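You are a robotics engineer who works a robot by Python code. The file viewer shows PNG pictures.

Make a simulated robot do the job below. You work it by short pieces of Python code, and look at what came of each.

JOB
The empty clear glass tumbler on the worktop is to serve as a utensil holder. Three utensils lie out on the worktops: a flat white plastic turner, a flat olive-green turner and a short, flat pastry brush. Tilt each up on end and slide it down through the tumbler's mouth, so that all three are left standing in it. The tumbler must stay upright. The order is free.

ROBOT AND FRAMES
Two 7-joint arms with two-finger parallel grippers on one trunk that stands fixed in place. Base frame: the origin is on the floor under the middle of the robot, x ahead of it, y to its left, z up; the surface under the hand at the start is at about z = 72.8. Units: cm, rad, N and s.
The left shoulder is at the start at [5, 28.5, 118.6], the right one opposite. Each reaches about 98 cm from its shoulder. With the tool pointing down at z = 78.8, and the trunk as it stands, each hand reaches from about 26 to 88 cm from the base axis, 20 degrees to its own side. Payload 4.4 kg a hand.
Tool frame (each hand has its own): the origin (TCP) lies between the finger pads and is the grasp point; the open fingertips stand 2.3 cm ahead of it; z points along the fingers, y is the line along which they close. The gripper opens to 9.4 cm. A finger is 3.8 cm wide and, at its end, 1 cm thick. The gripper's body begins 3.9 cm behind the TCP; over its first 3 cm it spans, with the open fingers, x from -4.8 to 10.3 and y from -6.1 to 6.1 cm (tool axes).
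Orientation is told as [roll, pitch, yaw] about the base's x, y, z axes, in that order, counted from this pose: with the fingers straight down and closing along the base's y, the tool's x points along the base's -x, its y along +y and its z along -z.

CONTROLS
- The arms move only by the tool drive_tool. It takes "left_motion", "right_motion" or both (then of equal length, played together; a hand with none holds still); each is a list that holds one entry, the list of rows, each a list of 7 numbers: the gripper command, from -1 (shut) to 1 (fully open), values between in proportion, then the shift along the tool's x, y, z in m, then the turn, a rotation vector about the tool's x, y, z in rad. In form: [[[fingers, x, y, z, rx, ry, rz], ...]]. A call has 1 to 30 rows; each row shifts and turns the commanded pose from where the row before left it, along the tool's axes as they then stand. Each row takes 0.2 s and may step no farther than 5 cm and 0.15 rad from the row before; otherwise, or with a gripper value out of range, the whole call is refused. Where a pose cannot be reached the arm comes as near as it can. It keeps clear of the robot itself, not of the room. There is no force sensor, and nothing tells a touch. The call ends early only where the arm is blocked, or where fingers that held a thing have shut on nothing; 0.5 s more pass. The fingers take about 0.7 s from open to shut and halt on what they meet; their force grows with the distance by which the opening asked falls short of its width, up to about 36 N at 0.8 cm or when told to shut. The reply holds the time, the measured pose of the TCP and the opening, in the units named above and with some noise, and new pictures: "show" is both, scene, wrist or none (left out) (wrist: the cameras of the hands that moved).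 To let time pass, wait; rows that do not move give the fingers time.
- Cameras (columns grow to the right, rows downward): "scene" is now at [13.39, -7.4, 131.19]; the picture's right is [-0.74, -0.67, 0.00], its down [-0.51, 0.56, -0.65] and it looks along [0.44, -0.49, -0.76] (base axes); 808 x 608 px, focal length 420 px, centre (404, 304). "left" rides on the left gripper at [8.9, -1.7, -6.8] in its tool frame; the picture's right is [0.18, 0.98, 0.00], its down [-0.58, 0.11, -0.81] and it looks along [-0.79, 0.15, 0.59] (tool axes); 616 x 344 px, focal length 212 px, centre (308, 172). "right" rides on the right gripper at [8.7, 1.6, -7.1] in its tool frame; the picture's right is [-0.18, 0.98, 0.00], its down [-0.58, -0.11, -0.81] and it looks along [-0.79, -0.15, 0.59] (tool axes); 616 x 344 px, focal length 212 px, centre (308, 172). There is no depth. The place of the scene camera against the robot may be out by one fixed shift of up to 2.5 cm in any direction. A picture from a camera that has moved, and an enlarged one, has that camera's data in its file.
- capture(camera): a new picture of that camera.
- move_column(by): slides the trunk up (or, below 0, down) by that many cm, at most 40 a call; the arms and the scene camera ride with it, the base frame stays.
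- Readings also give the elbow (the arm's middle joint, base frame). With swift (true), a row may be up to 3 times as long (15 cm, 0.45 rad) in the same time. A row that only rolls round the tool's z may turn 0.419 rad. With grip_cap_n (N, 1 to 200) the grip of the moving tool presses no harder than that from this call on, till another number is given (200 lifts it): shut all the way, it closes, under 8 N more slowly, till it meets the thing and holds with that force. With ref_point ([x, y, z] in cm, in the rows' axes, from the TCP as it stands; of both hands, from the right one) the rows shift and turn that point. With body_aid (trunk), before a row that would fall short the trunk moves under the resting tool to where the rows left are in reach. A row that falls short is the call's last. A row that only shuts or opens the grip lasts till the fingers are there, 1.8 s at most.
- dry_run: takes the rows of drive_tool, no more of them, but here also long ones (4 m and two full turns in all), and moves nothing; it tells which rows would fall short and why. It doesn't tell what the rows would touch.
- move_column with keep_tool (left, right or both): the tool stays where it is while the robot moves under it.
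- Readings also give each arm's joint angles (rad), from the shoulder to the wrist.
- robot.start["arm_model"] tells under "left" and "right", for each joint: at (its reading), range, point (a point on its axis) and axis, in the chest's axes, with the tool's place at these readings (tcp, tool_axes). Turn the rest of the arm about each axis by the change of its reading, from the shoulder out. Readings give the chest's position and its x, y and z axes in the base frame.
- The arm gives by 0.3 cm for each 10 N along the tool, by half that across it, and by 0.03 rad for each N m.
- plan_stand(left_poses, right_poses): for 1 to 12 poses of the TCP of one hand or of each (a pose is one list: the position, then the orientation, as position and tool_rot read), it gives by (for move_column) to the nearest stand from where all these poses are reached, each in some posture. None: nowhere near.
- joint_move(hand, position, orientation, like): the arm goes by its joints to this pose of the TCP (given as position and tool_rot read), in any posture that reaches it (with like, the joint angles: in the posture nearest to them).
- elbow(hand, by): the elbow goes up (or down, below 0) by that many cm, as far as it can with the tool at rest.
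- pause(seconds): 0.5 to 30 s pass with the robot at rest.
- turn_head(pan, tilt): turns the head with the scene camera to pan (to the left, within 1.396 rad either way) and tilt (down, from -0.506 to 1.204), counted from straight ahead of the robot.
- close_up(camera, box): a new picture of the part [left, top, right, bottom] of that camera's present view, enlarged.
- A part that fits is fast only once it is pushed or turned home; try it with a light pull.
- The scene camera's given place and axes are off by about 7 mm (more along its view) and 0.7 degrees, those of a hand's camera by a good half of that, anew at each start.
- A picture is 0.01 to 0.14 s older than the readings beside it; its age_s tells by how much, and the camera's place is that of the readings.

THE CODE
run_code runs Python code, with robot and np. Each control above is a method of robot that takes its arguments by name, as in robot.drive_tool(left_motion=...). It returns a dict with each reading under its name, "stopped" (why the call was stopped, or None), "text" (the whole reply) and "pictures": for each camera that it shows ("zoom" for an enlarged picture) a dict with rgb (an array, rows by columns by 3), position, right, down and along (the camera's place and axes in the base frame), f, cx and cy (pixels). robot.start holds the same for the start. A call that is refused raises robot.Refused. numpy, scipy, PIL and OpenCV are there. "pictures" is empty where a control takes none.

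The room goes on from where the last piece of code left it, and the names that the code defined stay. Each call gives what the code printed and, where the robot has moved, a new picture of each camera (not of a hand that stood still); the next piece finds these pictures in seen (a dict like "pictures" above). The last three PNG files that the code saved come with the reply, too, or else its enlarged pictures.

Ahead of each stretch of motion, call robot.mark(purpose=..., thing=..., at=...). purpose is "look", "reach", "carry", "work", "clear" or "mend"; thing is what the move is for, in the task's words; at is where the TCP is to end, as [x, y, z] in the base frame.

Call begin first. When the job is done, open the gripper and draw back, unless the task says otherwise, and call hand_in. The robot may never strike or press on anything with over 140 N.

Request:
begin()

```text
The code runs in /workdir/runs/start0.
time_s: 0.0
left_position: [58.73, -4.68, 111.02]
left_tool_rot: [-0.001, 0.0, 0.003]
left_finger_gap: 9.41
left_joint angles: [1.504, 0.127, -1.274, 1.459, -1.674, 1.848, -1.833]
left_elbow: [46.75, 31.9, 116.39]
right_position: [43.15, -48.38, 116.55]
right_tool_rot: [0.0, 0.001, 0.0]
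right_finger_gap: 9.35
right_joint angles: [1.065, 1.377, -0.621, 2.07, -1.433, 2.011, -2.463]
right_elbow: [13.72, -69.47, 115.64]
trunk travel left (down, up): [-26.5, 29.8]
chest position: [-0.05, 0.12, 118.5]
chest axes: [[1.0, 0.0, 0.0], [0.0, 1.0, 0.0], [0.0, 0.0, 1.0]]
head pan, tilt: [-0.84, 0.857]
at 0 s; pictures: scene, right, left
```

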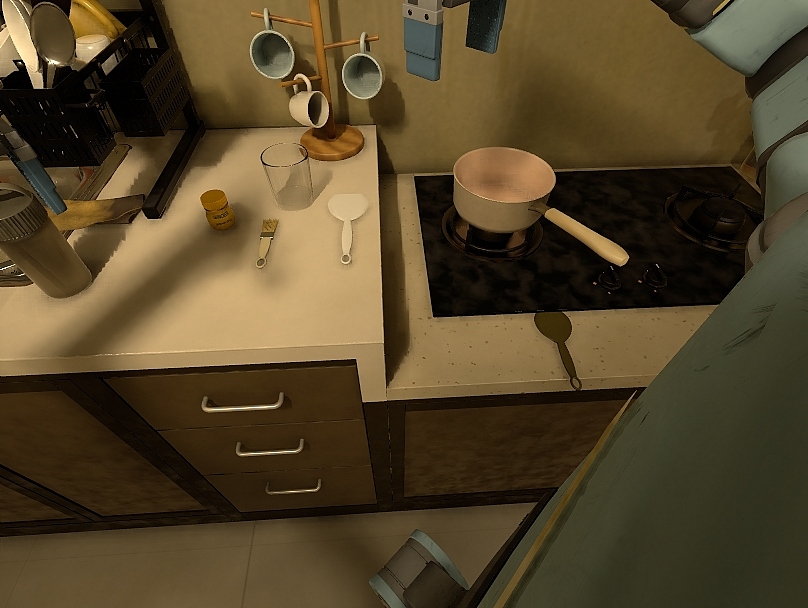

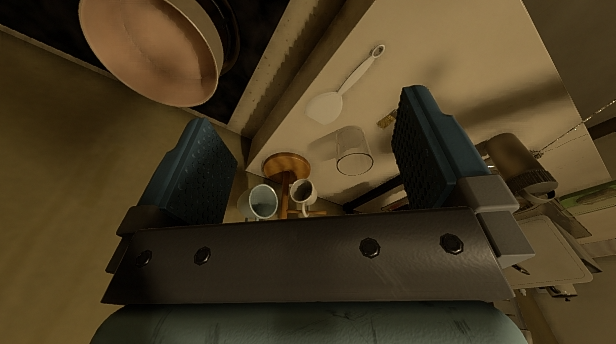

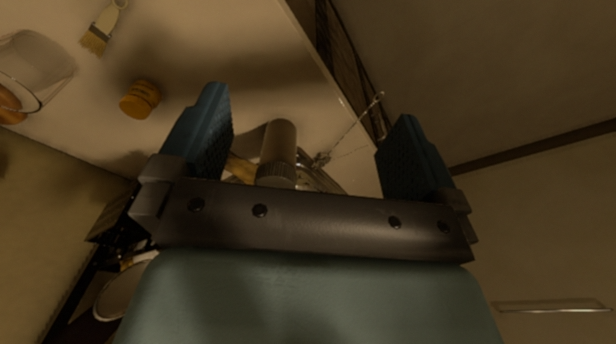

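```python
import numpy as np, json
from PIL import Image
st=robot.start
print(st.keys())
print(st['text'] if 'text' in st else '')
print(json.dumps(st['arm_model'],default=lambda o: np.array(o).tolist()))
for k,p in st['pictures'].items():
    print(k,{a:(np.round(b,4).tolist() if a!='rgb' else b.shape) for a,b in p.items()})
z1=robot.close_up(camera='scene',box=[190,120,400,280])
print(z1['text'], {a:b for a,b in z1['pictures']['zoom'].items() if a!='rgb'})
z2=robot.close_up(camera='scene',box=[490,295,630,400])
```

```text
dict_keys(['stopped', 'text', 'time_s', 'left_position', 'left_tool_rot', 'left_finger_gap', 'left_joint angles', 'left_elbow', 'right_position', 'right_tool_rot', 'right_finger_gap', 'right_joint angles', 'right_elbow', 'trunk travel left (down, up)', 'chest position', 'chest axes', 'head pan, tilt', 'pictures', 'arm_model'])
time_s: 0.0
left_position: [58.73, -4.68, 111.02]
left_tool_rot: [-0.001, 0.0, 0.003]
left_finger_gap: 9.41
left_joint angles: [1.504, 0.127, -1.274, 1.459, -1.674, 1.848, -1.833]
left_elbow: [46.75, 31.9, 116.39]
right_position: [43.15, -48.38, 116.55]
right_tool_rot: [0.0, 0.001, 0.0]
right_finger_gap: 9.35
right_joint angles: [1.065, 1.377, -0.621, 2.07, -1.433, 2.011, -2.463]
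right_elbow: [13.72, -69.47, 115.64]
trunk travel left (down, up): [-26.5, 29.8]
chest position: [-0.05, 0.12, 118.5]
chest axes: [[1.0, 0.0, 0.0], [0.0, 1.0, 0.0], [0.0, 0.0, 1.0]]
head pan, tilt: [-0.84, 0.857]
{"left": {"at": [1.50395, 0.12723, -1.27409, 1.45892, -1.67325, 1.849, -1.83312], "range": [[-1.15192, 2.96706], [-0.40143, 2.56563], [-2.56563, 2.56563], [0.03491, 2.51327], [-2.86234, 2.86234], [-2.00713, 2.00713], [-3.00197, 3.00197]], "point": [[5.0, 20.94, 0.0], [5.0, 28.5, 0.0], [17.47, 30.1, -0.84], [46.85, 31.93, -2.22], [51.99, 20.51, 1.1], [58.79, -4.75, 8.56], [58.8, -4.74, 3.06]], "axis": [[0.0, -1.0, 0.0], [0.0669, 0.0, 0.9978], [-0.9897, -0.1269, 0.0663], [-0.027, -0.2899, -0.9567], [-0.2502, 0.9285, -0.2743], [0.9655, 0.2604, 0.0008], [-0.0006, -0.0005, 1.0]], "slides": [false, false, false, false, false, false, false], "tcp": [58.8, -4.74, -7.64], "tool_axes": [[-1.0, -0.001, -0.0006], [-0.001, 1.0, 0.0005], [0.0006, 0.0005, -1.0]]}, "right": {"at": [1.0643, 1.37619, -0.62221, 2.06961, -1.43239, 2.00992, -2.46231], "range": [[-1.15192, 2.96706], [-0.40143, 2.56563], [-2.56563, 2.56563], [0.03491, 2.51327], [-2.86234, 2.86234], [-2.00713, 2.00713], [-3.00197, 3.00197]], "point": [[5.0, -20.94, 0.0], [5.0, -28.5, 0.0], [7.13, -40.86, -1.18], [13.89, -69.48, -3.07], [24.06, -63.82, 2.62], [43.22, -48.36, 14.19], [43.22, -48.36, 8.69]], "axis": [[0.0, -1.0, 0.0], [-0.4852, 0.0, -0.8744], [0.1691, -0.9811, -0.0938], [-0.4144, -0.1571, 0.8964], [0.7044, 0.5683, 0.4252], [-0.628, 0.7783, 0.0], [0.0, 0.0001, -1.0]], "slides": [false, false, false, false, false, false, false], "tcp": [43.22, -48.36, -2.01], "tool_axes": [[-1.0, 0.0004, 0.0], [0.0004, 1.0, 0.0001], [0.0, 0.0001, -1.0]]}}
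scene {'position': [13.39, -7.4, 131.19], 'right': [-0.7438, -0.6684, 0.0], 'down': [-0.5052, 0.5622, -0.6548], 'along': [0.4376, -0.4871, -0.7558], 'f': 419.9, 'cx': 404.0, 'cy': 304.0, 'age_s': 0.021, 'rgb': (608, 808, 3)}
right {'position': [34.5, -46.72, 123.71], 'right': [0.1834, 0.983, -0.0007], 'down': [0.5819, -0.108, 0.8061], 'along': [0.7923, -0.1482, -0.5918], 'f': 211.5, 'cx': 308.0, 'cy': 172.0, 'age_s': 0.023, 'rgb': (344, 616, 3)}
left {'position': [49.88, -6.36, 117.75], 'right': [-0.1865, 0.9824, 0.0003], 'down': [0.5816, 0.1101, 0.806], 'along': [0.7918, 0.1505, -0.5919], 'f': 211.5, 'cx': 308.0, 'cy': 172.0, 'age_s': 0.021, 'rgb': (344, 616, 3)}
3.80 times; it has an f, cx and cy of its own {'position': array([ 13.39,  -7.4 , 131.19]), 'right': array([-0.7438, -0.6684,  0.    ]), 'down': array([-0.5052,  0.5622, -0.6548]), 'along': array([ 0.4376, -0.4871, -0.7558]), 'f': 1595.5, 'cx': 818.2, 'cy': 699.2, 'age_s': 0.021}
at 0 s; pictures: 002_zoom.png, 003_zoom.png
```

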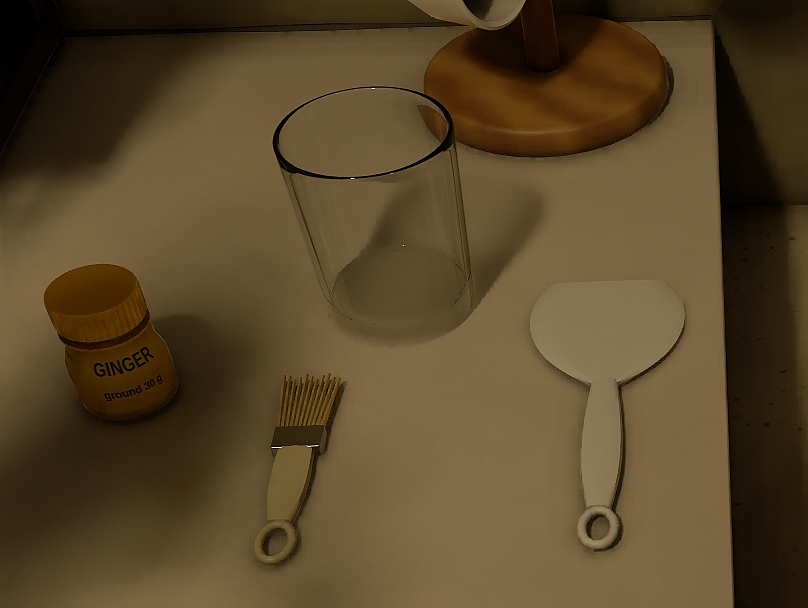

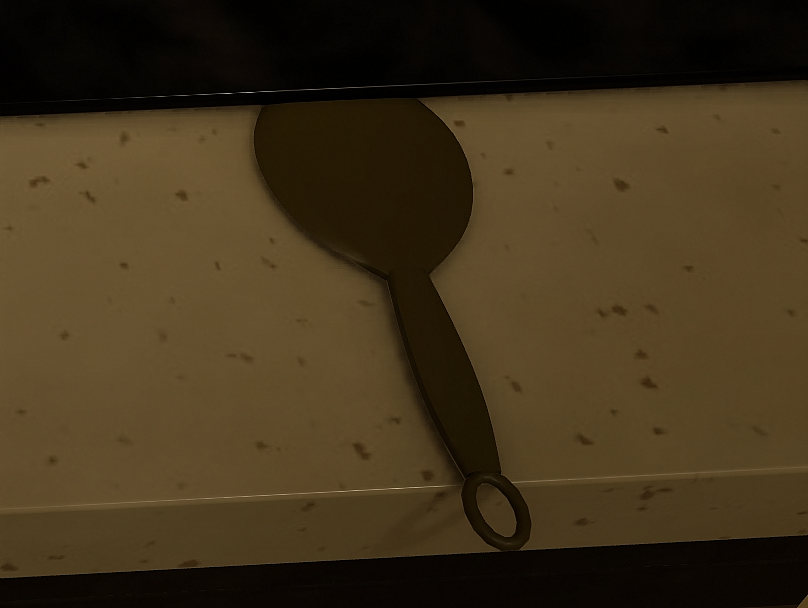

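```python
def ray(p,u,v):
    d=np.array(p['along'])+np.array(p['right'])*(u-p['cx'])/p['f']+np.array(p['down'])*(v-p['cy'])/p['f']
    return np.array(p['position'],float),d/np.linalg.norm(d)
def onz(p,u,v,z):
    o,d=ray(p,u,v); return o+d*(z-o[2])/d[2]
def proj(p,X):
    r=np.array(X,float)-np.array(p['position']); a=r@np.array(p['along'])
    return np.stack([p['cx']+p['f']*(r@np.array(p['right']))/a,p['cy']+p['f']*(r@np.array(p['down']))/a],-1)
def tri(*obs):
    A=np.zeros((3,3));b=np.zeros(3);rs=[]
    for p,u,v in obs:
        o,d=ray(p,u,v);M=np.eye(3)-np.outer(d,d);A+=M;b+=M@o;rs.append((o,M))
    X=np.linalg.solve(A,b)
    return X,[float(np.linalg.norm(M@(X-o))) for o,M in rs]
def save(p,name,gain=1.0,gamma=1.0):
    a=p['rgb'].astype(float)/255
    a=np.clip(a*gain,0,1)**gamma
    Image.fromarray((a*255).astype(np.uint8)).save(name)
np.set_printoptions(precision=2,suppress=True)
Z1=z1['pictures']['zoom'];Z2=z2['pictures']['zoom']
R1=robot.close_up(camera='right',box=[250,30,430,190])['pictures']['zoom']
L1=robot.close_up(camera='left',box=[0,0,180,135])['pictures']['zoom']
save(R1,'r1.png',1.5,0.8);save(L1,'l1.png',1.5,0.8)
print(R1['rgb'].shape,L1['rgb'].shape)
```

```text
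(344, 616, 3) (344, 616, 3)
at 0 s; pictures: r1.png, l1.png
```

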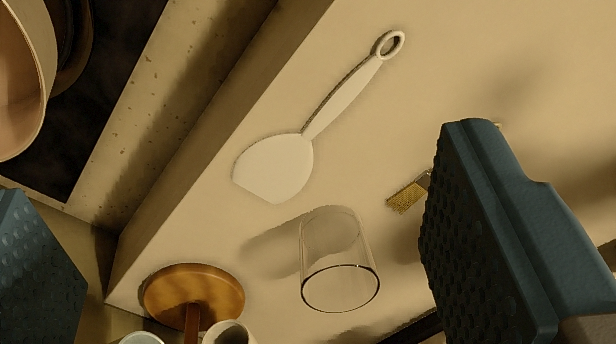

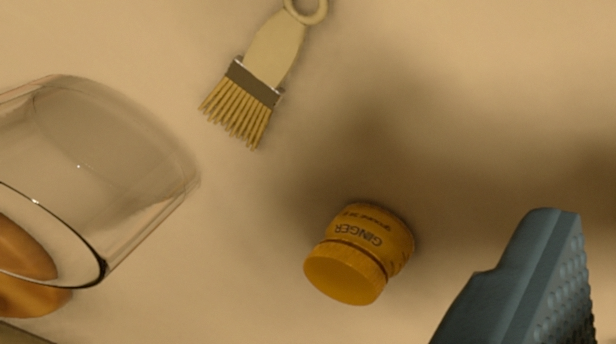

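```python
print('wring',tri((Z1,599,528),(R1,390,44)))
print('wneck',tri((Z1,604,383),(R1,306,137)))
print('wtipL',tri((Z1,551,284),(R1,275,204)))
print('wtipR',tri((Z1,659,280),(R1,232,179)))
print('rimc',tri((Z1,364,132),(R1,340,288)))
print('bring',tri((Z1,276,541),(L1,306,3)))
print('bferr1',tri((Z1,271,447),(L1,283,92)))
print('bferr2',tri((Z1,320,446),(L1,238,59)))
print('btip1',tri((Z1,284,376),(L1,254,149)))
print('btip2',tri((Z1,343,378),(L1,200,108),(R1,386,201)))
print('jar',tri((Z1,91,289),(L1,340,280)))
for n,(u,v) in dict(wring=(599,528),wneck=(604,383),wL=(531,320),wR=(686,312),tl=(551,284),tr=(659,280),bring=(276,541),btip=(313,376),bferr=(296,446),gb=(402,343)).items(): print(n,onz(Z1,u,v,73.3))
S0=st['pictures']['scene'];RR0=st['pictures']['right'];LL0=st['pictures']['left']
Z3=robot.close_up(camera='scene',box=[340,110,580,290])['pictures']['zoom']
R2=robot.close_up(camera='right',box=[150,0,370,165])['pictures']['zoom']
save(Z3,'z3.png',1.5,0.7);save(R2,'r2.png',1.5,0.7)
```

```text
wring (array([ 53.37, -37.99,  85.16]), [0.07708597361435103, 0.07708597361433242])
wneck (array([ 60.83, -45.17,  84.73]), [0.09445273813636919, 0.0944527381363801])
wtipL (array([ 68.95, -49.12,  84.38]), [0.05984444140156923, 0.059844441401577776])
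wtipR (array([ 65.15, -53.18,  84.12]), [0.1530296547899871, 0.15302965478997774])
rimc (array([ 73.33, -43.21,  93.62]), [0.2162892311555763, 0.21628923115559062])
bring (array([ 63.02, -28.34,  84.63]), [0.31886284720074964, 0.3188628472007376])
bferr1 (array([ 67.54, -31.44,  85.09]), [0.4313342865132236, 0.431334286513244])
bferr2 (array([ 66.37, -33.13,  84.78]), [0.408206789387009, 0.4082067893870172])
btip1 (array([ 71.39, -34.91,  84.98]), [0.4251477087826535, 0.4251477087826462])
btip2 (array([ 69.93, -37.  ,  84.67]), [0.26610872819096815, 0.6488891957457606, 0.47980676650471726])
jar (array([ 75.9 , -29.76,  90.32]), [0.3864258391594203, 0.386425839159413])
wring [ 63.55 -45.87  73.3 ]
wneck [ 72.35 -54.45  73.3 ]
wL [ 80.09 -55.67  73.3 ]
wR [ 73.7 -62.5  73.3]
tl [ 81.98 -58.97  73.3 ]
tr [ 77.31 -63.74  73.3 ]
bring [ 75.43 -33.85  73.3 ]
btip [ 85.43 -43.57  73.3 ]
bferr [ 80.99 -39.15  73.3 ]
gb [ 84.08 -49.02  73.3 ]
at 0 s; pictures: z3.png, r2.png
```

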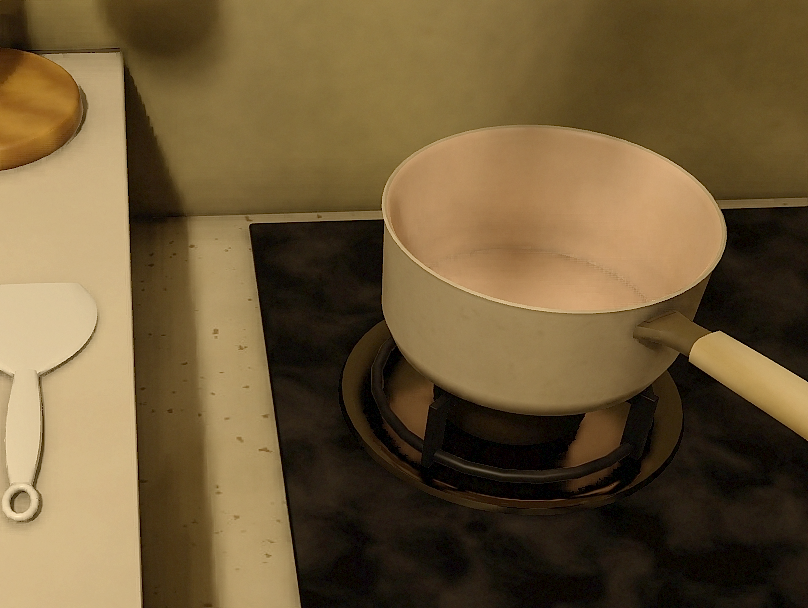

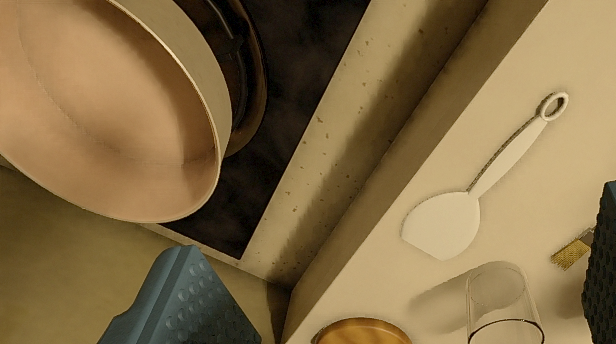

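```python
print('hobcorner',tri((Z3,250,224),(R2,240,260)))
print('upcorner',tri((Z3,123,52),(R1,104,302)))
print('mugtree base',tri((Z1,541,66),(R1,193,303)))
print('mug R',tri((S0,362,77),(RR0,263,201)))
print('mug white',tri((S0,318,110),(RR0,302,190)))
for z in (72.3,73.3):
  print(z)
  for n,(u,v) in dict(gring=(496,511),gringend=(513,549),ghend=(484,473),gneck=(409,273),gL=(254,150),gR=(473,190),gtl=(262,105),gtr=(418,99),e1=(0,508),e2=(808,467)).items(): print(n,onz(Z2,u,v,z))
for n,(u,v) in dict(wring=(599,528),wringend=(597,551),wneck=(604,383),wL=(531,320),wR=(686,312),hL=(582,450),hR=(622,450),bring=(276,541),bend=(270,563),btip=(313,376),bferr=(296,446),bhl=(268,480),bhr=(309,480),gb=(402,343)).items(): print(n,onz(Z1,u,v,84.7))
for n,(u,v) in dict(l=(273,145),r=(455,128),t=(375,86),b=(350,179)).items(): print('rim',n,onz(Z1,u,v,93.6))
for n,(u,v) in dict(c1=(383,343),c2=(0,361),c3=(376,125),c4=(205,129)).items(): print('counter',n,onz(S0,u,v,84))
G1=robot.close_up(camera='scene',box=[225,125,360,226])['pictures']['zoom']
G2=robot.close_up(camera='right',box=[300,120,403,178])['pictures']['zoom']
G3=robot.close_up(camera='scene',box=[225,0,440,170])['pictures']['zoom']
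save(G1,'g1.png',1.8,0.8);save(G2,'g2.png',1.5,0.8);save(G3,'g3.png',1.5,0.8)
```

```text
hobcorner (array([ 75.83, -81.24,  70.24]), [0.26543707006296124, 0.26543707006296013])
upcorner (array([ 84.85, -76.93,  82.65]), [0.03861301121176893, 0.03861301121179117])
mugtree base (array([ 84.97, -62.89,  84.81]), [0.0974927342333571, 0.09749273423335283])
mug R (array([ 76.72, -65.67,  99.05]), [0.2429199951551795, 0.2429199951551613])
mug white (array([ 80.54, -56.99,  94.56]), [0.3028005327586721, 0.30280053275866103])
72.3
gring [ 15.9  -51.22  72.3 ]
gringend [ 15.   -50.44  72.3 ]
ghend [ 16.72 -52.11  72.3 ]
gneck [ 21.61 -56.93  72.3 ]
gL [ 27.48 -57.97  72.3 ]
gR [ 21.67 -61.08  72.3 ]
gtl [ 28.23 -59.73  72.3 ]
gtr [ 24.68 -63.25  72.3 ]
e1 [ 26.15 -42.14  72.3 ]
e2 [ 10.06 -58.36  72.3 ]
73.3
gring [ 15.86 -50.48  73.3 ]
gringend [ 14.98 -49.71  73.3 ]
ghend [ 16.66 -51.35  73.3 ]
gneck [ 21.47 -56.09  73.3 ]
gL [ 27.24 -57.11  73.3 ]
gR [ 21.53 -60.17  73.3 ]
gtl [ 27.98 -58.85  73.3 ]
gtr [ 24.49 -62.3   73.3 ]
e1 [ 25.93 -41.55  73.3 ]
e2 [ 10.12 -57.49  73.3 ]
wring [ 53.67 -38.3   84.7 ]
wringend [ 52.7  -37.28  84.7 ]
wneck [ 60.74 -45.18  84.7 ]
wL [ 66.96 -46.16  84.7 ]
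wR [ 61.82 -51.65  84.7 ]
hL [ 57.97 -41.26  84.7 ]
hR [ 56.64 -42.45  84.7 ]
bring [ 63.22 -28.64  84.7 ]
bend [ 62.3  -27.69  84.7 ]
btip [ 71.24 -36.45  84.7 ]
bferr [ 67.68 -32.9   84.7 ]
bhl [ 66.7  -30.71  84.7 ]
bhr [ 65.36 -31.91  84.7 ]
gb [ 70.16 -40.82  84.7 ]
rim l [ 75.09 -39.7   93.6 ]
rim r [ 70.19 -46.06  93.6 ]
rim t [ 75.9  -45.99  93.6 ]
rim b [ 70.27 -40.27  93.6 ]
counter c1 [ 38.12 -30.6   84.  ]
counter c2 [73.99  5.58 84.  ]
counter c3 [ 82.94 -74.94  84.  ]
counter c4 [111.18 -46.94  84.  ]
at 0 s; pictures: g1.png, g2.png, g3.png
```

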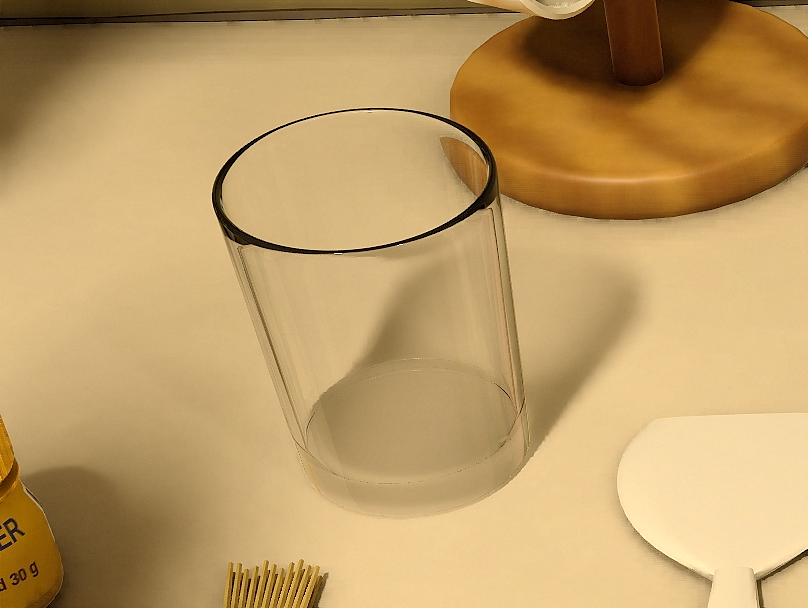

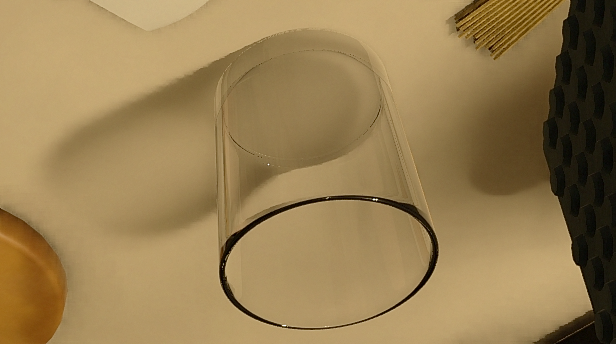

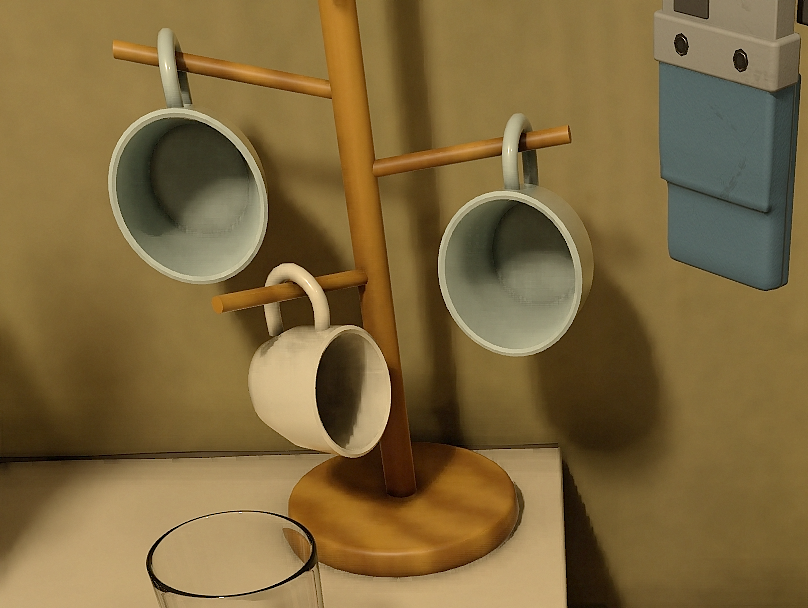

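```python
# keep sharp tiles of the present view for later triangulation
T0={}
for n,b in dict(white=[290,180,425,281],brush=[190,180,325,281],pan=[440,130,680,310],edge=[330,310,465,411]).items():
    T0[n]=robot.close_up(camera='scene',box=b)['pictures']['zoom']
robot.mark(purpose='look',thing='room above the tumbler',at=[43.15,-48.38,116.55])
r=robot.turn_head(pan=-0.78,tilt=0.52)
print(r['text'])
S1=r['pictures']['scene'];print({a:b for a,b in S1.items() if a!='rgb'})
```

```text
time_s: 1.2
left_position: [58.73, -4.68, 111.02]
left_tool_rot: [-0.001, 0.0, 0.003]
left_finger_gap: 9.41
left_joint angles: [1.504, 0.127, -1.274, 1.459, -1.674, 1.848, -1.833]
left_elbow: [46.75, 31.9, 116.39]
right_position: [43.15, -48.38, 116.55]
right_tool_rot: [0.0, 0.001, 0.0]
right_finger_gap: 9.35
right_joint angles: [1.065, 1.377, -0.621, 2.07, -1.433, 2.011, -2.463]
right_elbow: [13.72, -69.47, 115.64]
trunk travel left (down, up): [-26.5, 29.8]
chest position: [-0.05, 0.12, 118.5]
chest axes: [[1.0, 0.0, 0.0], [0.0, 1.0, 0.0], [0.0, 0.0, 1.0]]
head pan, tilt: [-0.78, 0.52]
{'position': array([ 15.22,  -8.39, 134.91]), 'right': array([-0.7 , -0.71,  0.  ]), 'down': array([-0.35,  0.35, -0.87]), 'along': array([ 0.62, -0.61, -0.5 ]), 'f': 419.9, 'cx': 404.0, 'cy': 304.0, 'age_s': 0.04}
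at 1 s; pictures: scene, 012_zoom.png, 013_zoom.png, 014_zoom.png
```

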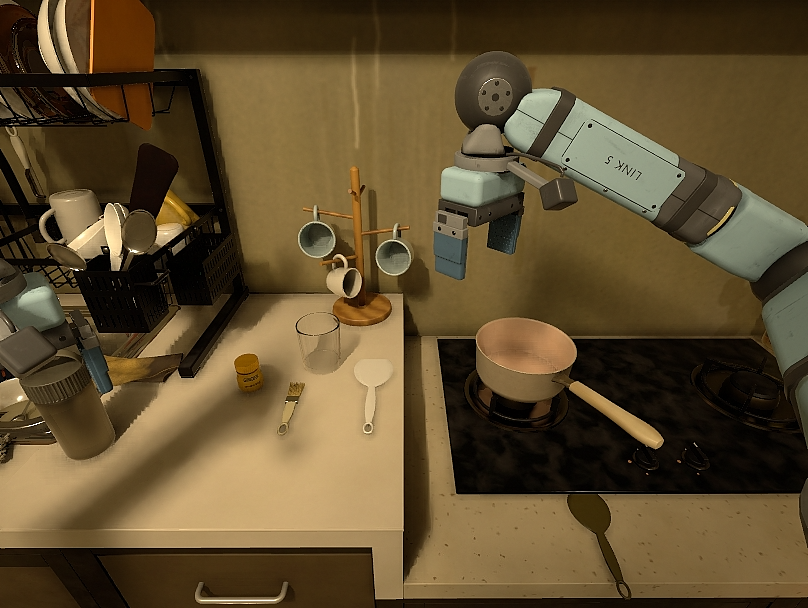

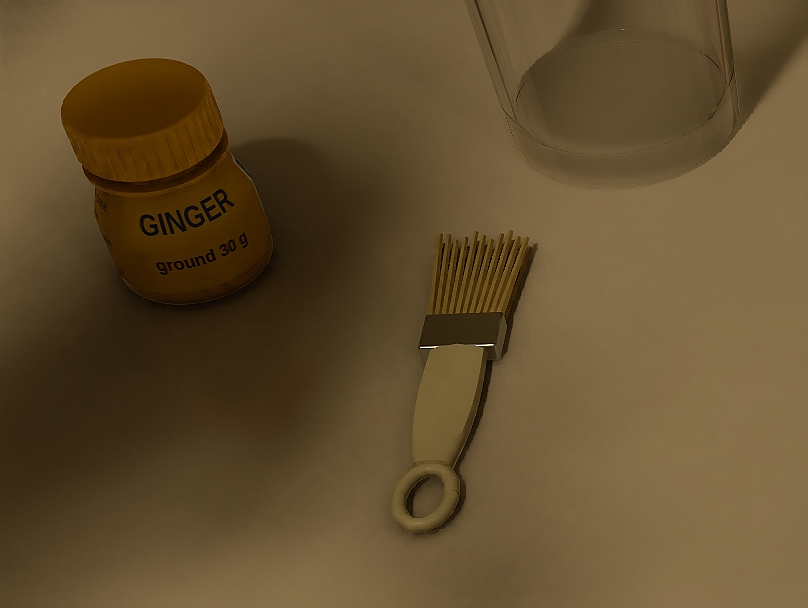

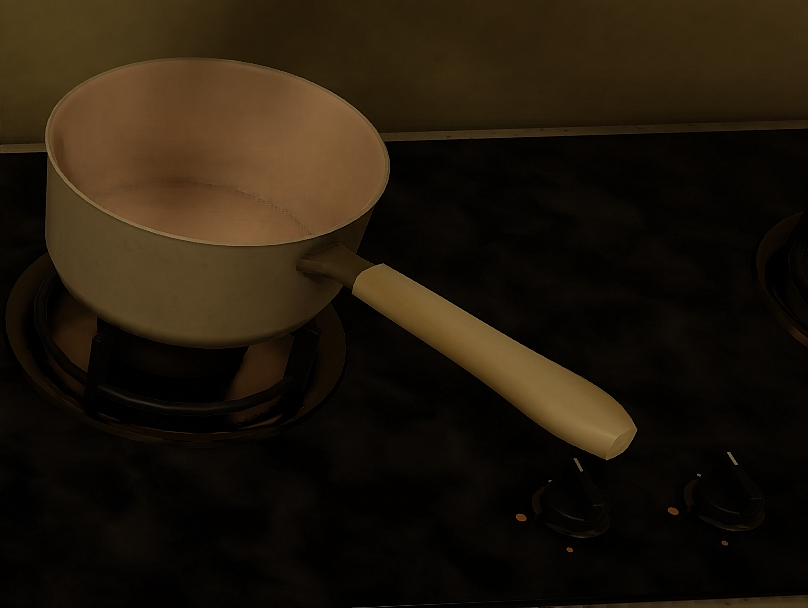

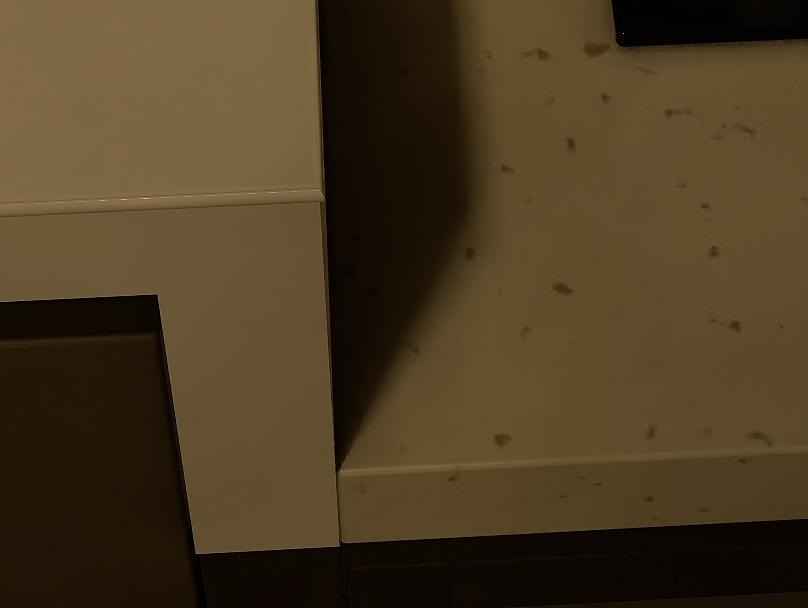

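```python
H1=robot.close_up(camera='scene',box=[410,140,610,290])['pictures']['zoom']
H2=robot.close_up(camera='scene',box=[412,188,547,289])['pictures']['zoom']
H3=robot.close_up(camera='scene',box=[0,270,180,405])['pictures']['zoom']
save(H1,'h1.png',1.5,0.7);save(H2,'h2.png',1.5,0.7);save(H3,'h3.png',1.5,0.7)
```

```text
at 1 s; pictures: h1.png, h2.png, h3.png
```

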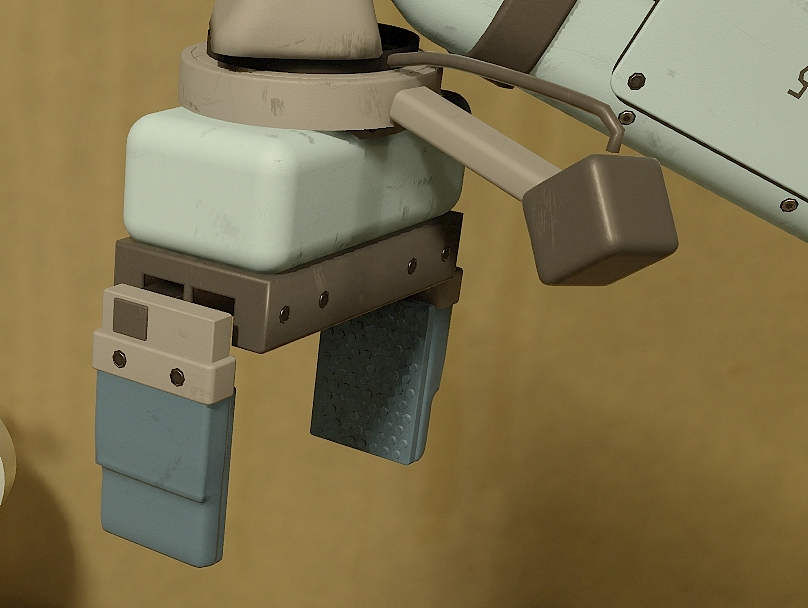

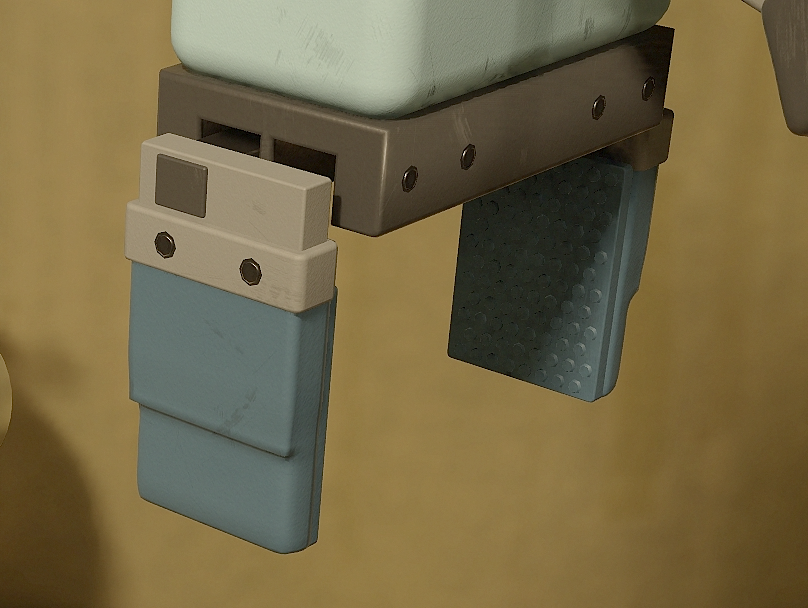

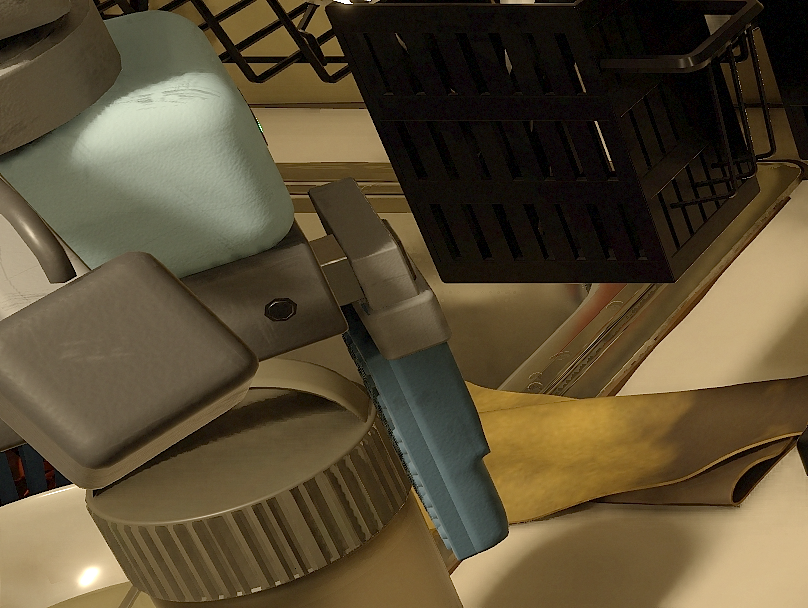

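```python
from scipy.spatial.transform import Rotation as Rot
R0=np.diag([-1.,1,-1])
def Rof(rpy): return Rot.from_euler('xyz',rpy).as_matrix()@R0
def rpyof(R): return Rot.from_matrix(R@R0.T).as_euler('xyz')
def pose(r,h='right'): return np.array(r[h+'_position'],float),Rof(r[h+'_tool_rot'])
P,R=pose(st)
for q,uv in [((-1.9,-4.675,2.3),(447,356)),((1.9,-4.675,2.3),(594,403)),((1.9,4.675,2.3),(317,545)),((1.9,5.675,2.3),(288,557)),((-1.9,5.675,2.3),(137,498))]:
    print(q,proj(H2,P+R@np.array(q)),uv)
F1=robot.close_up(camera='right',box=[60,105,350,275])['pictures']['zoom']
F2=robot.close_up(camera='right',box=[270,75,580,265])['pictures']['zoom']
W1=robot.close_up(camera='scene',box=[240,285,450,443])['pictures']['zoom']
save(F1,'f1.png',2,0.7);save(F2,'f2.png',2,0.7);save(W1,'w1.png',1.5,0.7)
```

```text
(-1.9, -4.675, 2.3) [435.9  327.29] (447, 356)
(1.9, -4.675, 2.3) [582.45 373.92] (594, 403)
(1.9, 4.675, 2.3) [308.73 507.01] (317, 545)
(1.9, 5.675, 2.3) [275.55 523.15] (288, 557)
(-1.9, 5.675, 2.3) [124.85 463.52] (137, 498)
at 1 s; pictures: f1.png, f2.png, w1.png
```

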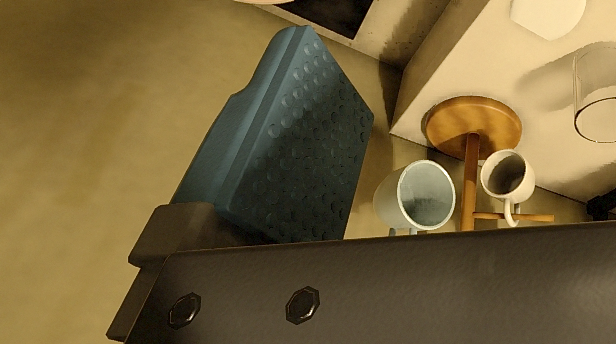

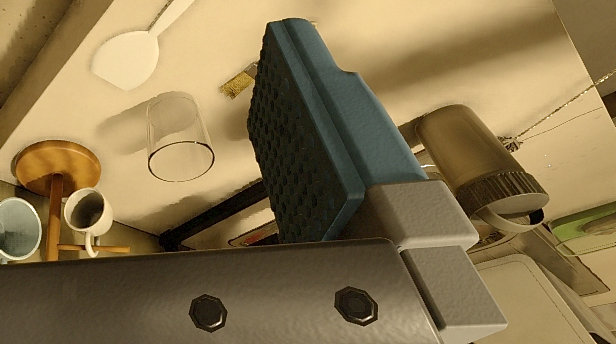

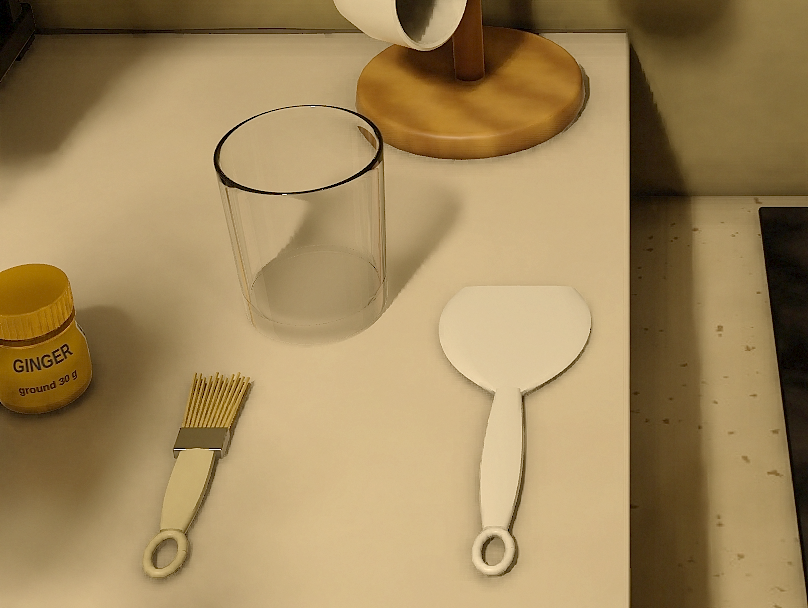

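```python
from scipy.optimize import least_squares
for p in [S0,S1,Z1,Z2,Z3,G1,G3,H1,H2,H3,W1]+list(T0.values()): p['cam']='scene'
for p in [RR0,R1,R2,G2,F1,F2]: p['cam']='right'
for p in [LL0,L1]: p['cam']='left'
CAL=np.zeros(21)
def cor(p,cal=None):
    c=CAL if cal is None else cal
    i={'scene':0,'right':6,'left':12}[p['cam']]
    A=np.stack([p['right'],p['down'],p['along']],1).astype(float)
    A2=A@Rot.from_rotvec(c[i:i+3]).as_matrix()
    o=np.array(p['position'])+A@c[i+3:i+6]+(c[18:21] if i==0 else 0)
    return dict(position=o,right=A2[:,0],down=A2[:,1],along=A2[:,2],f=p['f'],cx=p['cx'],cy=p['cy'],rgb=p['rgb'],cam=p['cam'])
OBS=dict(
 wring=[(Z1,599,527),(R1,391,44),(W1,494,551)],
 wneck=[(Z1,604,382),(R1,307,137),(W1,508,391)],
 wtl=[(Z1,551,284),(R1,275,204),(W1,464,287)],
 wtr=[(Z1,661,280),(R1,232,179),(W1,571,287)],
 rim=[(G1,355.5,181),(G2,329,262),(W1,299,149.5)],
 bring=[(Z1,276,541),(L1,306,3),(W1,165,552)],
 bf1=[(Z1,271,447),(L1,283,92),(W1,174,449)],
 bf2=[(Z1,320,446),(L1,236,59),(W1,221,449)],
 bt1=[(Z1,284,376),(L1,254,149),(W1,195,374)],
 bt2=[(Z1,343,378),(L1,200,108),(R1,386,202),(W1,249,378)],
 jar=[(Z1,91,289),(L1,340,281)],
 hobc=[(Z3,250,224),(R2,240,260),(W1,759,207)],
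 upc=[(Z3,123,52),(R1,104,302),(W1,627,33)],
 mugR=[(G3,510,274),(F1,426,195)],
 mugW=[(G3,352,392),(F1,506,174)],
 pegW=[(G3,217,304),(F1,554,218)],
 s1=[(H2,410,178),(F2,356,306)],s2=[(H2,468,156),(F2,208,313)],s3=[(H2,599,106),(F1,302,305)],s4=[(H2,648,88),(F1,184,310)],
)
del OBS['pegW']
P0,Rs0=pose(st)
KN=[(H2,P0+Rs0@np.array(q),uv,0.06) for q,uv in [((-1.9,-4.675,2.3),(447,356)),((1.9,-4.675,2.3),(594,403)),((1.9,4.675,2.3),(319,544)),((1.9,5.675,2.3),(288,557)),((-1.9,5.675,2.3),(137,498))]]
KN+=[(F1,P0+Rs0@np.array((1.9,-4.675,2.3)),(311,24),0.08),(F1,P0+Rs0@np.array((-1.9,-4.675,2.3)),(375,115),0.08),(F2,P0+Rs0@np.array((1.9,4.675,2.3)),(267,22),0.08),(F2,P0+Rs0@np.array((-1.9,4.675,2.3)),(246,128),0.08)]
CON=[lambda X:(X['wtl'][2]-X['wtr'][2])/0.05, lambda X:(X['wtl'][2]-X['upc'][2]-0.3)/0.2, lambda X:(X['wring'][2]-X['wtl'][2]-0.1)/0.25,
     lambda X:(X['bring'][2]-X['wring'][2])/0.25,lambda X:(X['bf1'][2]-X['bf2'][2])/0.05,lambda X:(X['hobc'][2]-72.8)/0.7,
     lambda X:(X['s1'][2]-X['s4'][2])/0.02,lambda X:(X['s1'][0]-X['s4'][0])/0.02,lambda X:((X['s1'][1]+X['s4'][1])/2-P0[1])/0.04,lambda X:((X['s2'][1]+X['s3'][1])/2-P0[1])/0.04]
def BA(verbose=True):
    global CAL,PT
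    names=list(OBS)
    x0=np.concatenate([CAL]+[tri(*[(cor(p),u,v) for p,u,v in OBS[n]])[0] for n in names])
    sig=np.array([.009]*3+[.5,.5,.8]+[.005]*3+[.3,.3,.45]+[.005]*3+[.3,.3,.45]+[1.0]*3)
    def res(x,rep=False):
        c=x[:21];X={n:x[21+3*i:24+3*i] for i,n in enumerate(names)};out=[c/sig];cache={}
        def cc(p):
            if id(p) not in cache: cache[id(p)]=cor(p,c)
            return cache[id(p)]
        for n in names:
            es=[]
            for p,u,v in OBS[n]:
                q=cc(p);d=np.linalg.norm(X[n]-q['position'])
                s=np.sqrt(1.2**2+(q['f']*0.001)**2+(q['f']*0.03/d)**2)
                e=(proj(q,X[n])-[u,v])/s;out.append(e);es.append(round(float(np.linalg.norm(e)),1))
            if rep: print(n,X[n],es)
        for p,Y,uv,sc in KN:
            q=cc(p);d=np.linalg.norm(Y-q['position']);e=(proj(q,Y)-uv)/(q['f']*sc/d);out.append(e)
            if rep: print('kn',e,end=' ')
        out.append(np.array([f(X) for f in CON]))
        if rep: print('\ncon',out[-1])
        return np.concatenate(out)
    s=least_squares(res,x0,loss='soft_l1',f_scale=2,x_scale='jac')
    CAL=s.x[:21];PT={n:s.x[21+3*i:24+3*i] for i,n in enumerate(names)}
    if verbose:
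        res(s.x,True);print('cal/sig',CAL/sig)
        C=np.linalg.inv(s.jac.T@s.jac);sd=np.sqrt(np.diag(C));print('sd wneck',sd[24:27])
BA()
```

```text
wring [ 53.6  -38.23  85.54] [0.3, 0.5, 0.3]
wneck [ 60.56 -45.09  85.58] [0.2, 0.3, 0.2]
wtl [ 68.33 -48.88  85.32] [0.7, 0.3, 0.5]
wtr [ 64.47 -52.74  85.32] [1.1, 1.4, 0.1]
rim [ 72.79 -43.13  94.13] [0.4, 0.4, 0.2]
bring [ 63.25 -28.81  85.38] [0.4, 0.5, 0.5]
bf1 [ 67.94 -32.08  85.64] [0.8, 1.0, 0.6]
bf2 [ 66.56 -33.6   85.63] [0.4, 0.2, 0.1]
bt1 [ 71.72 -35.48  85.65] [0.3, 0.3, 0.2]
bt2 [ 69.81 -37.27  85.5 ] [0.4, 0.3, 0.4, 0.8]
jar [ 76.37 -30.38  90.89] [0.2, 0.2]
hobc [ 74.1  -79.02  72.71] [0.2, 0.1, 0.2]
upc [ 82.03 -74.34  84.98] [0.4, 0.3, 0.6]
mugR [ 74.5  -63.89 100.38] [0.1, 0.1]
mugW [ 78.75 -55.94  95.77] [0.7, 1.4]
s1 [ 40.55 -44.49 121.31] [0.2, 0.2]
s2 [ 40.56 -46.25 121.31] [0.1, 0.1]
s3 [ 40.54 -50.52 121.31] [0.4, 0.2]
s4 [ 40.55 -52.28 121.3 ] [0.3, 0.5]
kn [-0.72 -0.35] kn [-0.25  0.01] kn [ 0.77 -0.9 ] kn [0.12 0.3 ] kn [-0.49 -0.49] kn [-0.14 -0.76] kn [0.86 0.57] kn [-0.78 -0.75] kn [-0.75 -0.49] 
con [ 0.05  0.19  0.48 -0.63  0.14 -0.12  0.22  0.08 -0.18 -0.18]
cal/sig [-0.05  0.51  0.25 -0.1  -0.15  0.73 -0.06  0.91 -1.25  0.36 -0.74  2.72
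 -0.66 -0.96 -1.67 -1.34  2.18 -1.    0.33  0.2   0.67]
sd wneck [0.23 0.17 0.27]
at 1 s; pictures: none, as the robot has not moved
```

```python
import cv2
def T(*obs): return tri(*[(cor(p),u,v) for p,u,v in obs])
def Z(p,u,v,z): return onz(cor(p),u,v,z)
print('peg',T((G3,217,304),(F1,554,218)))
def circ(c,r,n=200):
    t=np.linspace(0,2*np.pi,n);return np.array(c)+np.stack([r*np.cos(t),r*np.sin(t),0*t],1)
def cd(p,c,r,pts):
    uv=proj(cor(p),circ(c,r,1500)).astype(np.float32)
    return [cv2.pointPolygonTest(uv,(float(u),float(v)),True) for u,v in pts]
rimG1=[(212,202),(370,108),(498,178),(320,254),(240,243),(450,228),(270,133),(460,124)]
rimG2=[(219,268),(345,195),(439,248),(305,329),(260,213),(400,301),(415,207),(245,313)]
flG1=[(307,438),(410,371),(518,414),(400,483),(470,467),(340,474)]
flG2=[(228,115),(310,48),(382,95),(290,160),(350,140)]
boG1=[(410,519),(480,500),(335,503)]
boG2=[(310,28),(360,42),(250,42)]
def f(x):
    cx,cy,zr,rr,zf,rf,rb=x
    return np.array(cd(G1,(cx,cy,zr),rr,rimG1)+cd(G2,(cx,cy,zr),rr,rimG2)+cd(G1,(cx,cy,zf),rf,flG1)+cd(G2,(cx,cy,zf),rf,flG2)+cd(G1,(cx,cy,85),rb,boG1)+cd(G2,(cx,cy,85),rb,boG2))
s=least_squares(f,[72.8,-43.1,94.1,3.9,86.5,3.3,3.5],diff_step=1e-4);print(s.x,np.abs(s.fun).max())
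A_=np.array([.7071,-.7071,0]);N_=np.array([.7071,.7071,0])
GC=np.array([s.x[0],s.x[1],0])
for n in ['wring','wneck','wtl','bring','bf1','bf2','bt1','jar','mugW']: print(n,(PT[n]-GC)@A_,(PT[n]-GC)@N_)
pg=T((G3,217,304),(F1,554,218))[0];print('peg',(pg-GC)@A_,(pg-GC)@N_)
for n,(u,v) in dict(gring=(496,511),gringend=(513,549),ghend=(484,473),gneck=(409,273),gL=(254,150),gR=(473,190),gtl=(262,105),gtr=(418,99),hl=(417,385),hr=(478,380)).items(): print(n,Z(Z2,u,v,72.9))
for z in (82,85,88): print('panhandle',Z(T0['pan'],622,443,z))
print('knobs',Z(T0['pan'],571,508,73.2),Z(T0['pan'],724,502,73.2))
save(T0['white'],'w.png',1.6,0.8);save(Z2,'g.png',2.5,0.7)
```

```text
peg (array([ 81.29, -50.62, 101.02]), [0.007585272677375175, 0.007585272677359467])
[ 72.87 -43.18  94.13   4.01  85.97   3.11   3.38] 4.869244848338896
wring -17.125226885611596 -10.125575370813939
wneck -7.357946645865153 -10.0522247654975
wtl 0.8161064820340562 -7.245320470003575
bring -16.971160109184392 3.358081517109648
bf1 -11.337938852303228 4.366785199166275
bf2 -11.241276984513856 2.3110577844585785
bt1 -6.265637328489003 4.629100324594265
jar -6.5783923777047075 11.528276326020777
mugW 13.17251984308256 -4.8690471849363215
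peg 11.20967057269486 0.6953860332248789
gring [ 16.24 -51.18  72.9 ]
gringend [ 15.34 -50.4   72.9 ]
ghend [ 17.04 -52.07  72.9 ]
gneck [ 21.89 -56.89  72.9 ]
gL [ 27.72 -57.93  72.9 ]
gR [ 21.93 -61.01  72.9 ]
gtl [ 28.46 -59.7   72.9 ]
gtr [ 24.92 -63.19  72.9 ]
hl [ 19.83 -53.46  72.9 ]
hr [ 18.6  -54.78  72.9 ]
panhandle [ 20.69 -71.94  82.  ]
panhandle [ 20.29 -68.03  85.  ]
panhandle [ 19.88 -64.13  88.  ]
knobs [ 21.85 -76.17  73.2 ] [ 15.47 -82.51  73.2 ]
at 1 s; pictures: w.png, g.png
```

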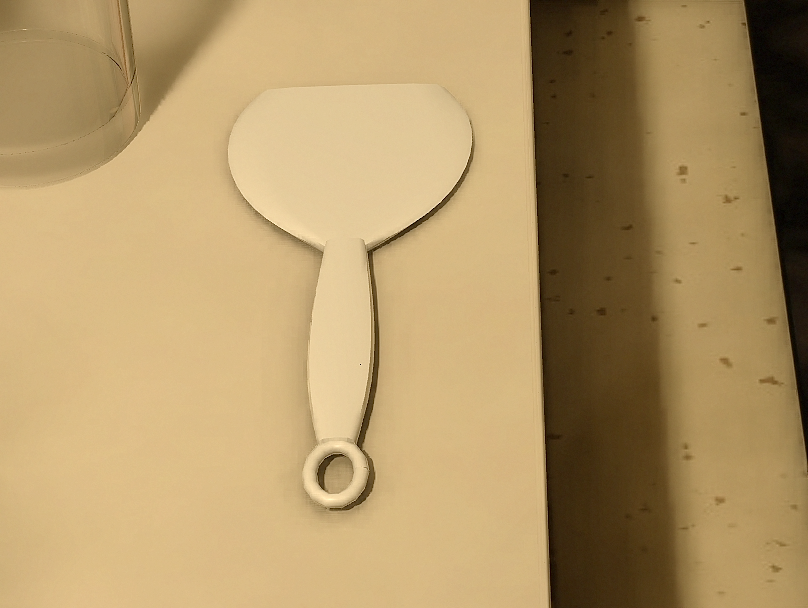

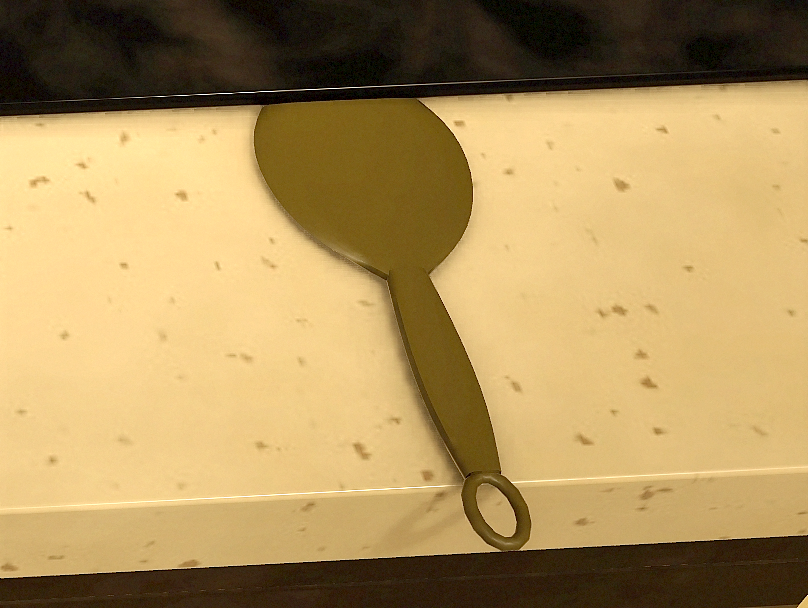

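```python
from scipy.interpolate import CubicSpline, PchipInterpolator
from scipy.spatial.transform import RotationSpline, Slerp
def Rap(az,pitch,roll=0):
    # az: heading in deg; pitch: fingers' angle below horizontal (90 = straight down)
    return Rot.from_euler('z',az,degrees=True).as_matrix()@Rot.from_euler('y',-(90-pitch),degrees=True).as_matrix()@R0@Rot.from_euler('z',roll,degrees=True).as_matrix()
def gcmd(gap): return float(np.clip(gap/4.7-1,-1,1))
CMD=dict(P=P0.copy(),R=Rs0.copy(),g=1.0)
def path(wps,vmax=3.5,wmax=0.12,start=None,nmin=3):
    s=start or CMD
    Ps=np.array([s['P']]+[w[0] for w in wps],float);Rs=[s['R']]+[w[1] for w in wps];gs=[s['g']]+[w[2] for w in wps]
    d=[max(np.linalg.norm(Ps[i+1]-Ps[i])/vmax,Rot.from_matrix(Rs[i].T@Rs[i+1]).magnitude()/wmax,1e-3) for i in range(len(wps))]
    t=np.r_[0,np.cumsum(d)]
    fp=PchipInterpolator(t,Ps);fr=PchipInterpolator(t,np.array([Rot.from_matrix(Rs[0].T@R).as_rotvec() for R in Rs]))
    n=max(nmin,int(np.ceil(t[-1]+1.5)))
    while True:
        w=np.ones(n)
        for k,f in enumerate((0.4,0.8)):
            if k<n: w[k]=min(w[k],f);w[-1-k]=min(w[-1-k],f)
        ts=np.minimum(np.cumsum(w)/w.sum()*t[-1],t[-1])
        out=[(fp(x),Rs[0]@Rot.from_rotvec(fr(x)).as_matrix(),float(np.interp(x,t,gs))) for x in ts]
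        rw=np.array(rows(out,s))
        if np.linalg.norm(rw[:,1:4],axis=1).max()<0.049 and np.linalg.norm(rw[:,4:],axis=1).max()<0.148: return out
        n+=1
def rows(ps,start=None):
    s=start or CMD;P,R=s['P'],s['R'];o=[]
    for p,r,g in ps:
        o.append([float(g)]+(R.T@(p-P)/100).tolist()+Rot.from_matrix(R.T@r).as_rotvec().tolist());P,R=p,r
    return o
def run(ps,**kw):
    global LAST
    r=robot.drive_tool(right_motion=[rows(ps)],**kw);LAST=r
    CMD.update(P=np.array(ps[-1][0],float),R=ps[-1][1],g=ps[-1][2])
    P,R=pose(r)
    print(len(ps),'rows; stopped',r['stopped'],'t',r['time_s'],'pos',P,'err',P-CMD['P'],'rot err deg',np.degrees(Rot.from_matrix(CMD['R'].T@R).as_rotvec()),'gap',r['right_finger_gap'])
    print(' q',r['right_joint angles'],'elbow',r['right_elbow'],'chest',r['chest position'])
    if r['stopped']: print(r['text'])
    return r
def cu(cam,box,name=None,gain=1.5,gamma=0.75):
    p=robot.close_up(camera=cam,box=[int(b) for b in box])['pictures']['zoom'];p['cam']=cam
    if name: save(p,name,gain,gamma)
    return p
Wg=np.array([58.99,-43.55,87.4]);Rw=Rap(-44.6,90)
test=[(Wg+[0,0,7],Rw,0),(Wg,Rw,0),(Wg+[0,0,8],Rw,0),(np.array([62,-45,104.]),Rap(-30,50),0),(np.array([73,-43,106.]),Rap(-18,18),0),(np.array([73,-43,95.4]),Rap(-18,20),0)]
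d=robot.dry_run(right_motion=[rows(test)]);print(d['text'])
# camera housing extents
Ac=np.array([[-0.1834,0.983,0],[-0.5819,-0.108,-0.8061],[-0.7923,-0.1482,0.5918]]).T
hull=[(522,193),(593,154),(659,157),(679,247),(611,285),(540,285)]
import itertools
def box(x): return np.array([[8.7,1.6,-7.1]+Ac@np.array([x[0]+i*x[3],x[1]+j*x[4],x[2]+k*x[5]]) for i,j,k in itertools.product((-1,1),repeat=3)])
def f(x):
    uv=proj(cor(H1),P0+box(x)@Rs0.T)
    return np.r_[[np.min(np.linalg.norm(uv-h,axis=1)) for h in hull+[(611,257)]],x[0]*20,x[1]*20]
s=least_squares(f,[0,0,-1.2,1.3,1.3,1.1]);print(s.x,s.fun);CAMBOX=box(s.x);print(CAMBOX)
```

```text
right hand would fall short: row 5, 6 (row 5: joint 5 at its end (1 is at the shoulder); short by 0.6 cm and 0.035 rad; another posture of the arm reaches the last pose; with body_aid the robot looks for a place from which the rows are in reach)
[ 0.04  0.26 -1.38  1.13  1.13  1.06] [10.7  11.06 12.52  7.43  8.9  12.04  9.53  0.88  5.26]
[[11.34  0.99 -7.85]
 [ 9.66  0.68 -6.59]
 [10.02  0.74 -9.67]
 [ 8.35  0.43 -8.42]
 [10.92  3.21 -7.85]
 [ 9.25  2.9  -6.59]
 [ 9.61  2.96 -9.67]
 [ 7.93  2.65 -8.42]]
at 1 s; pictures: scene
```

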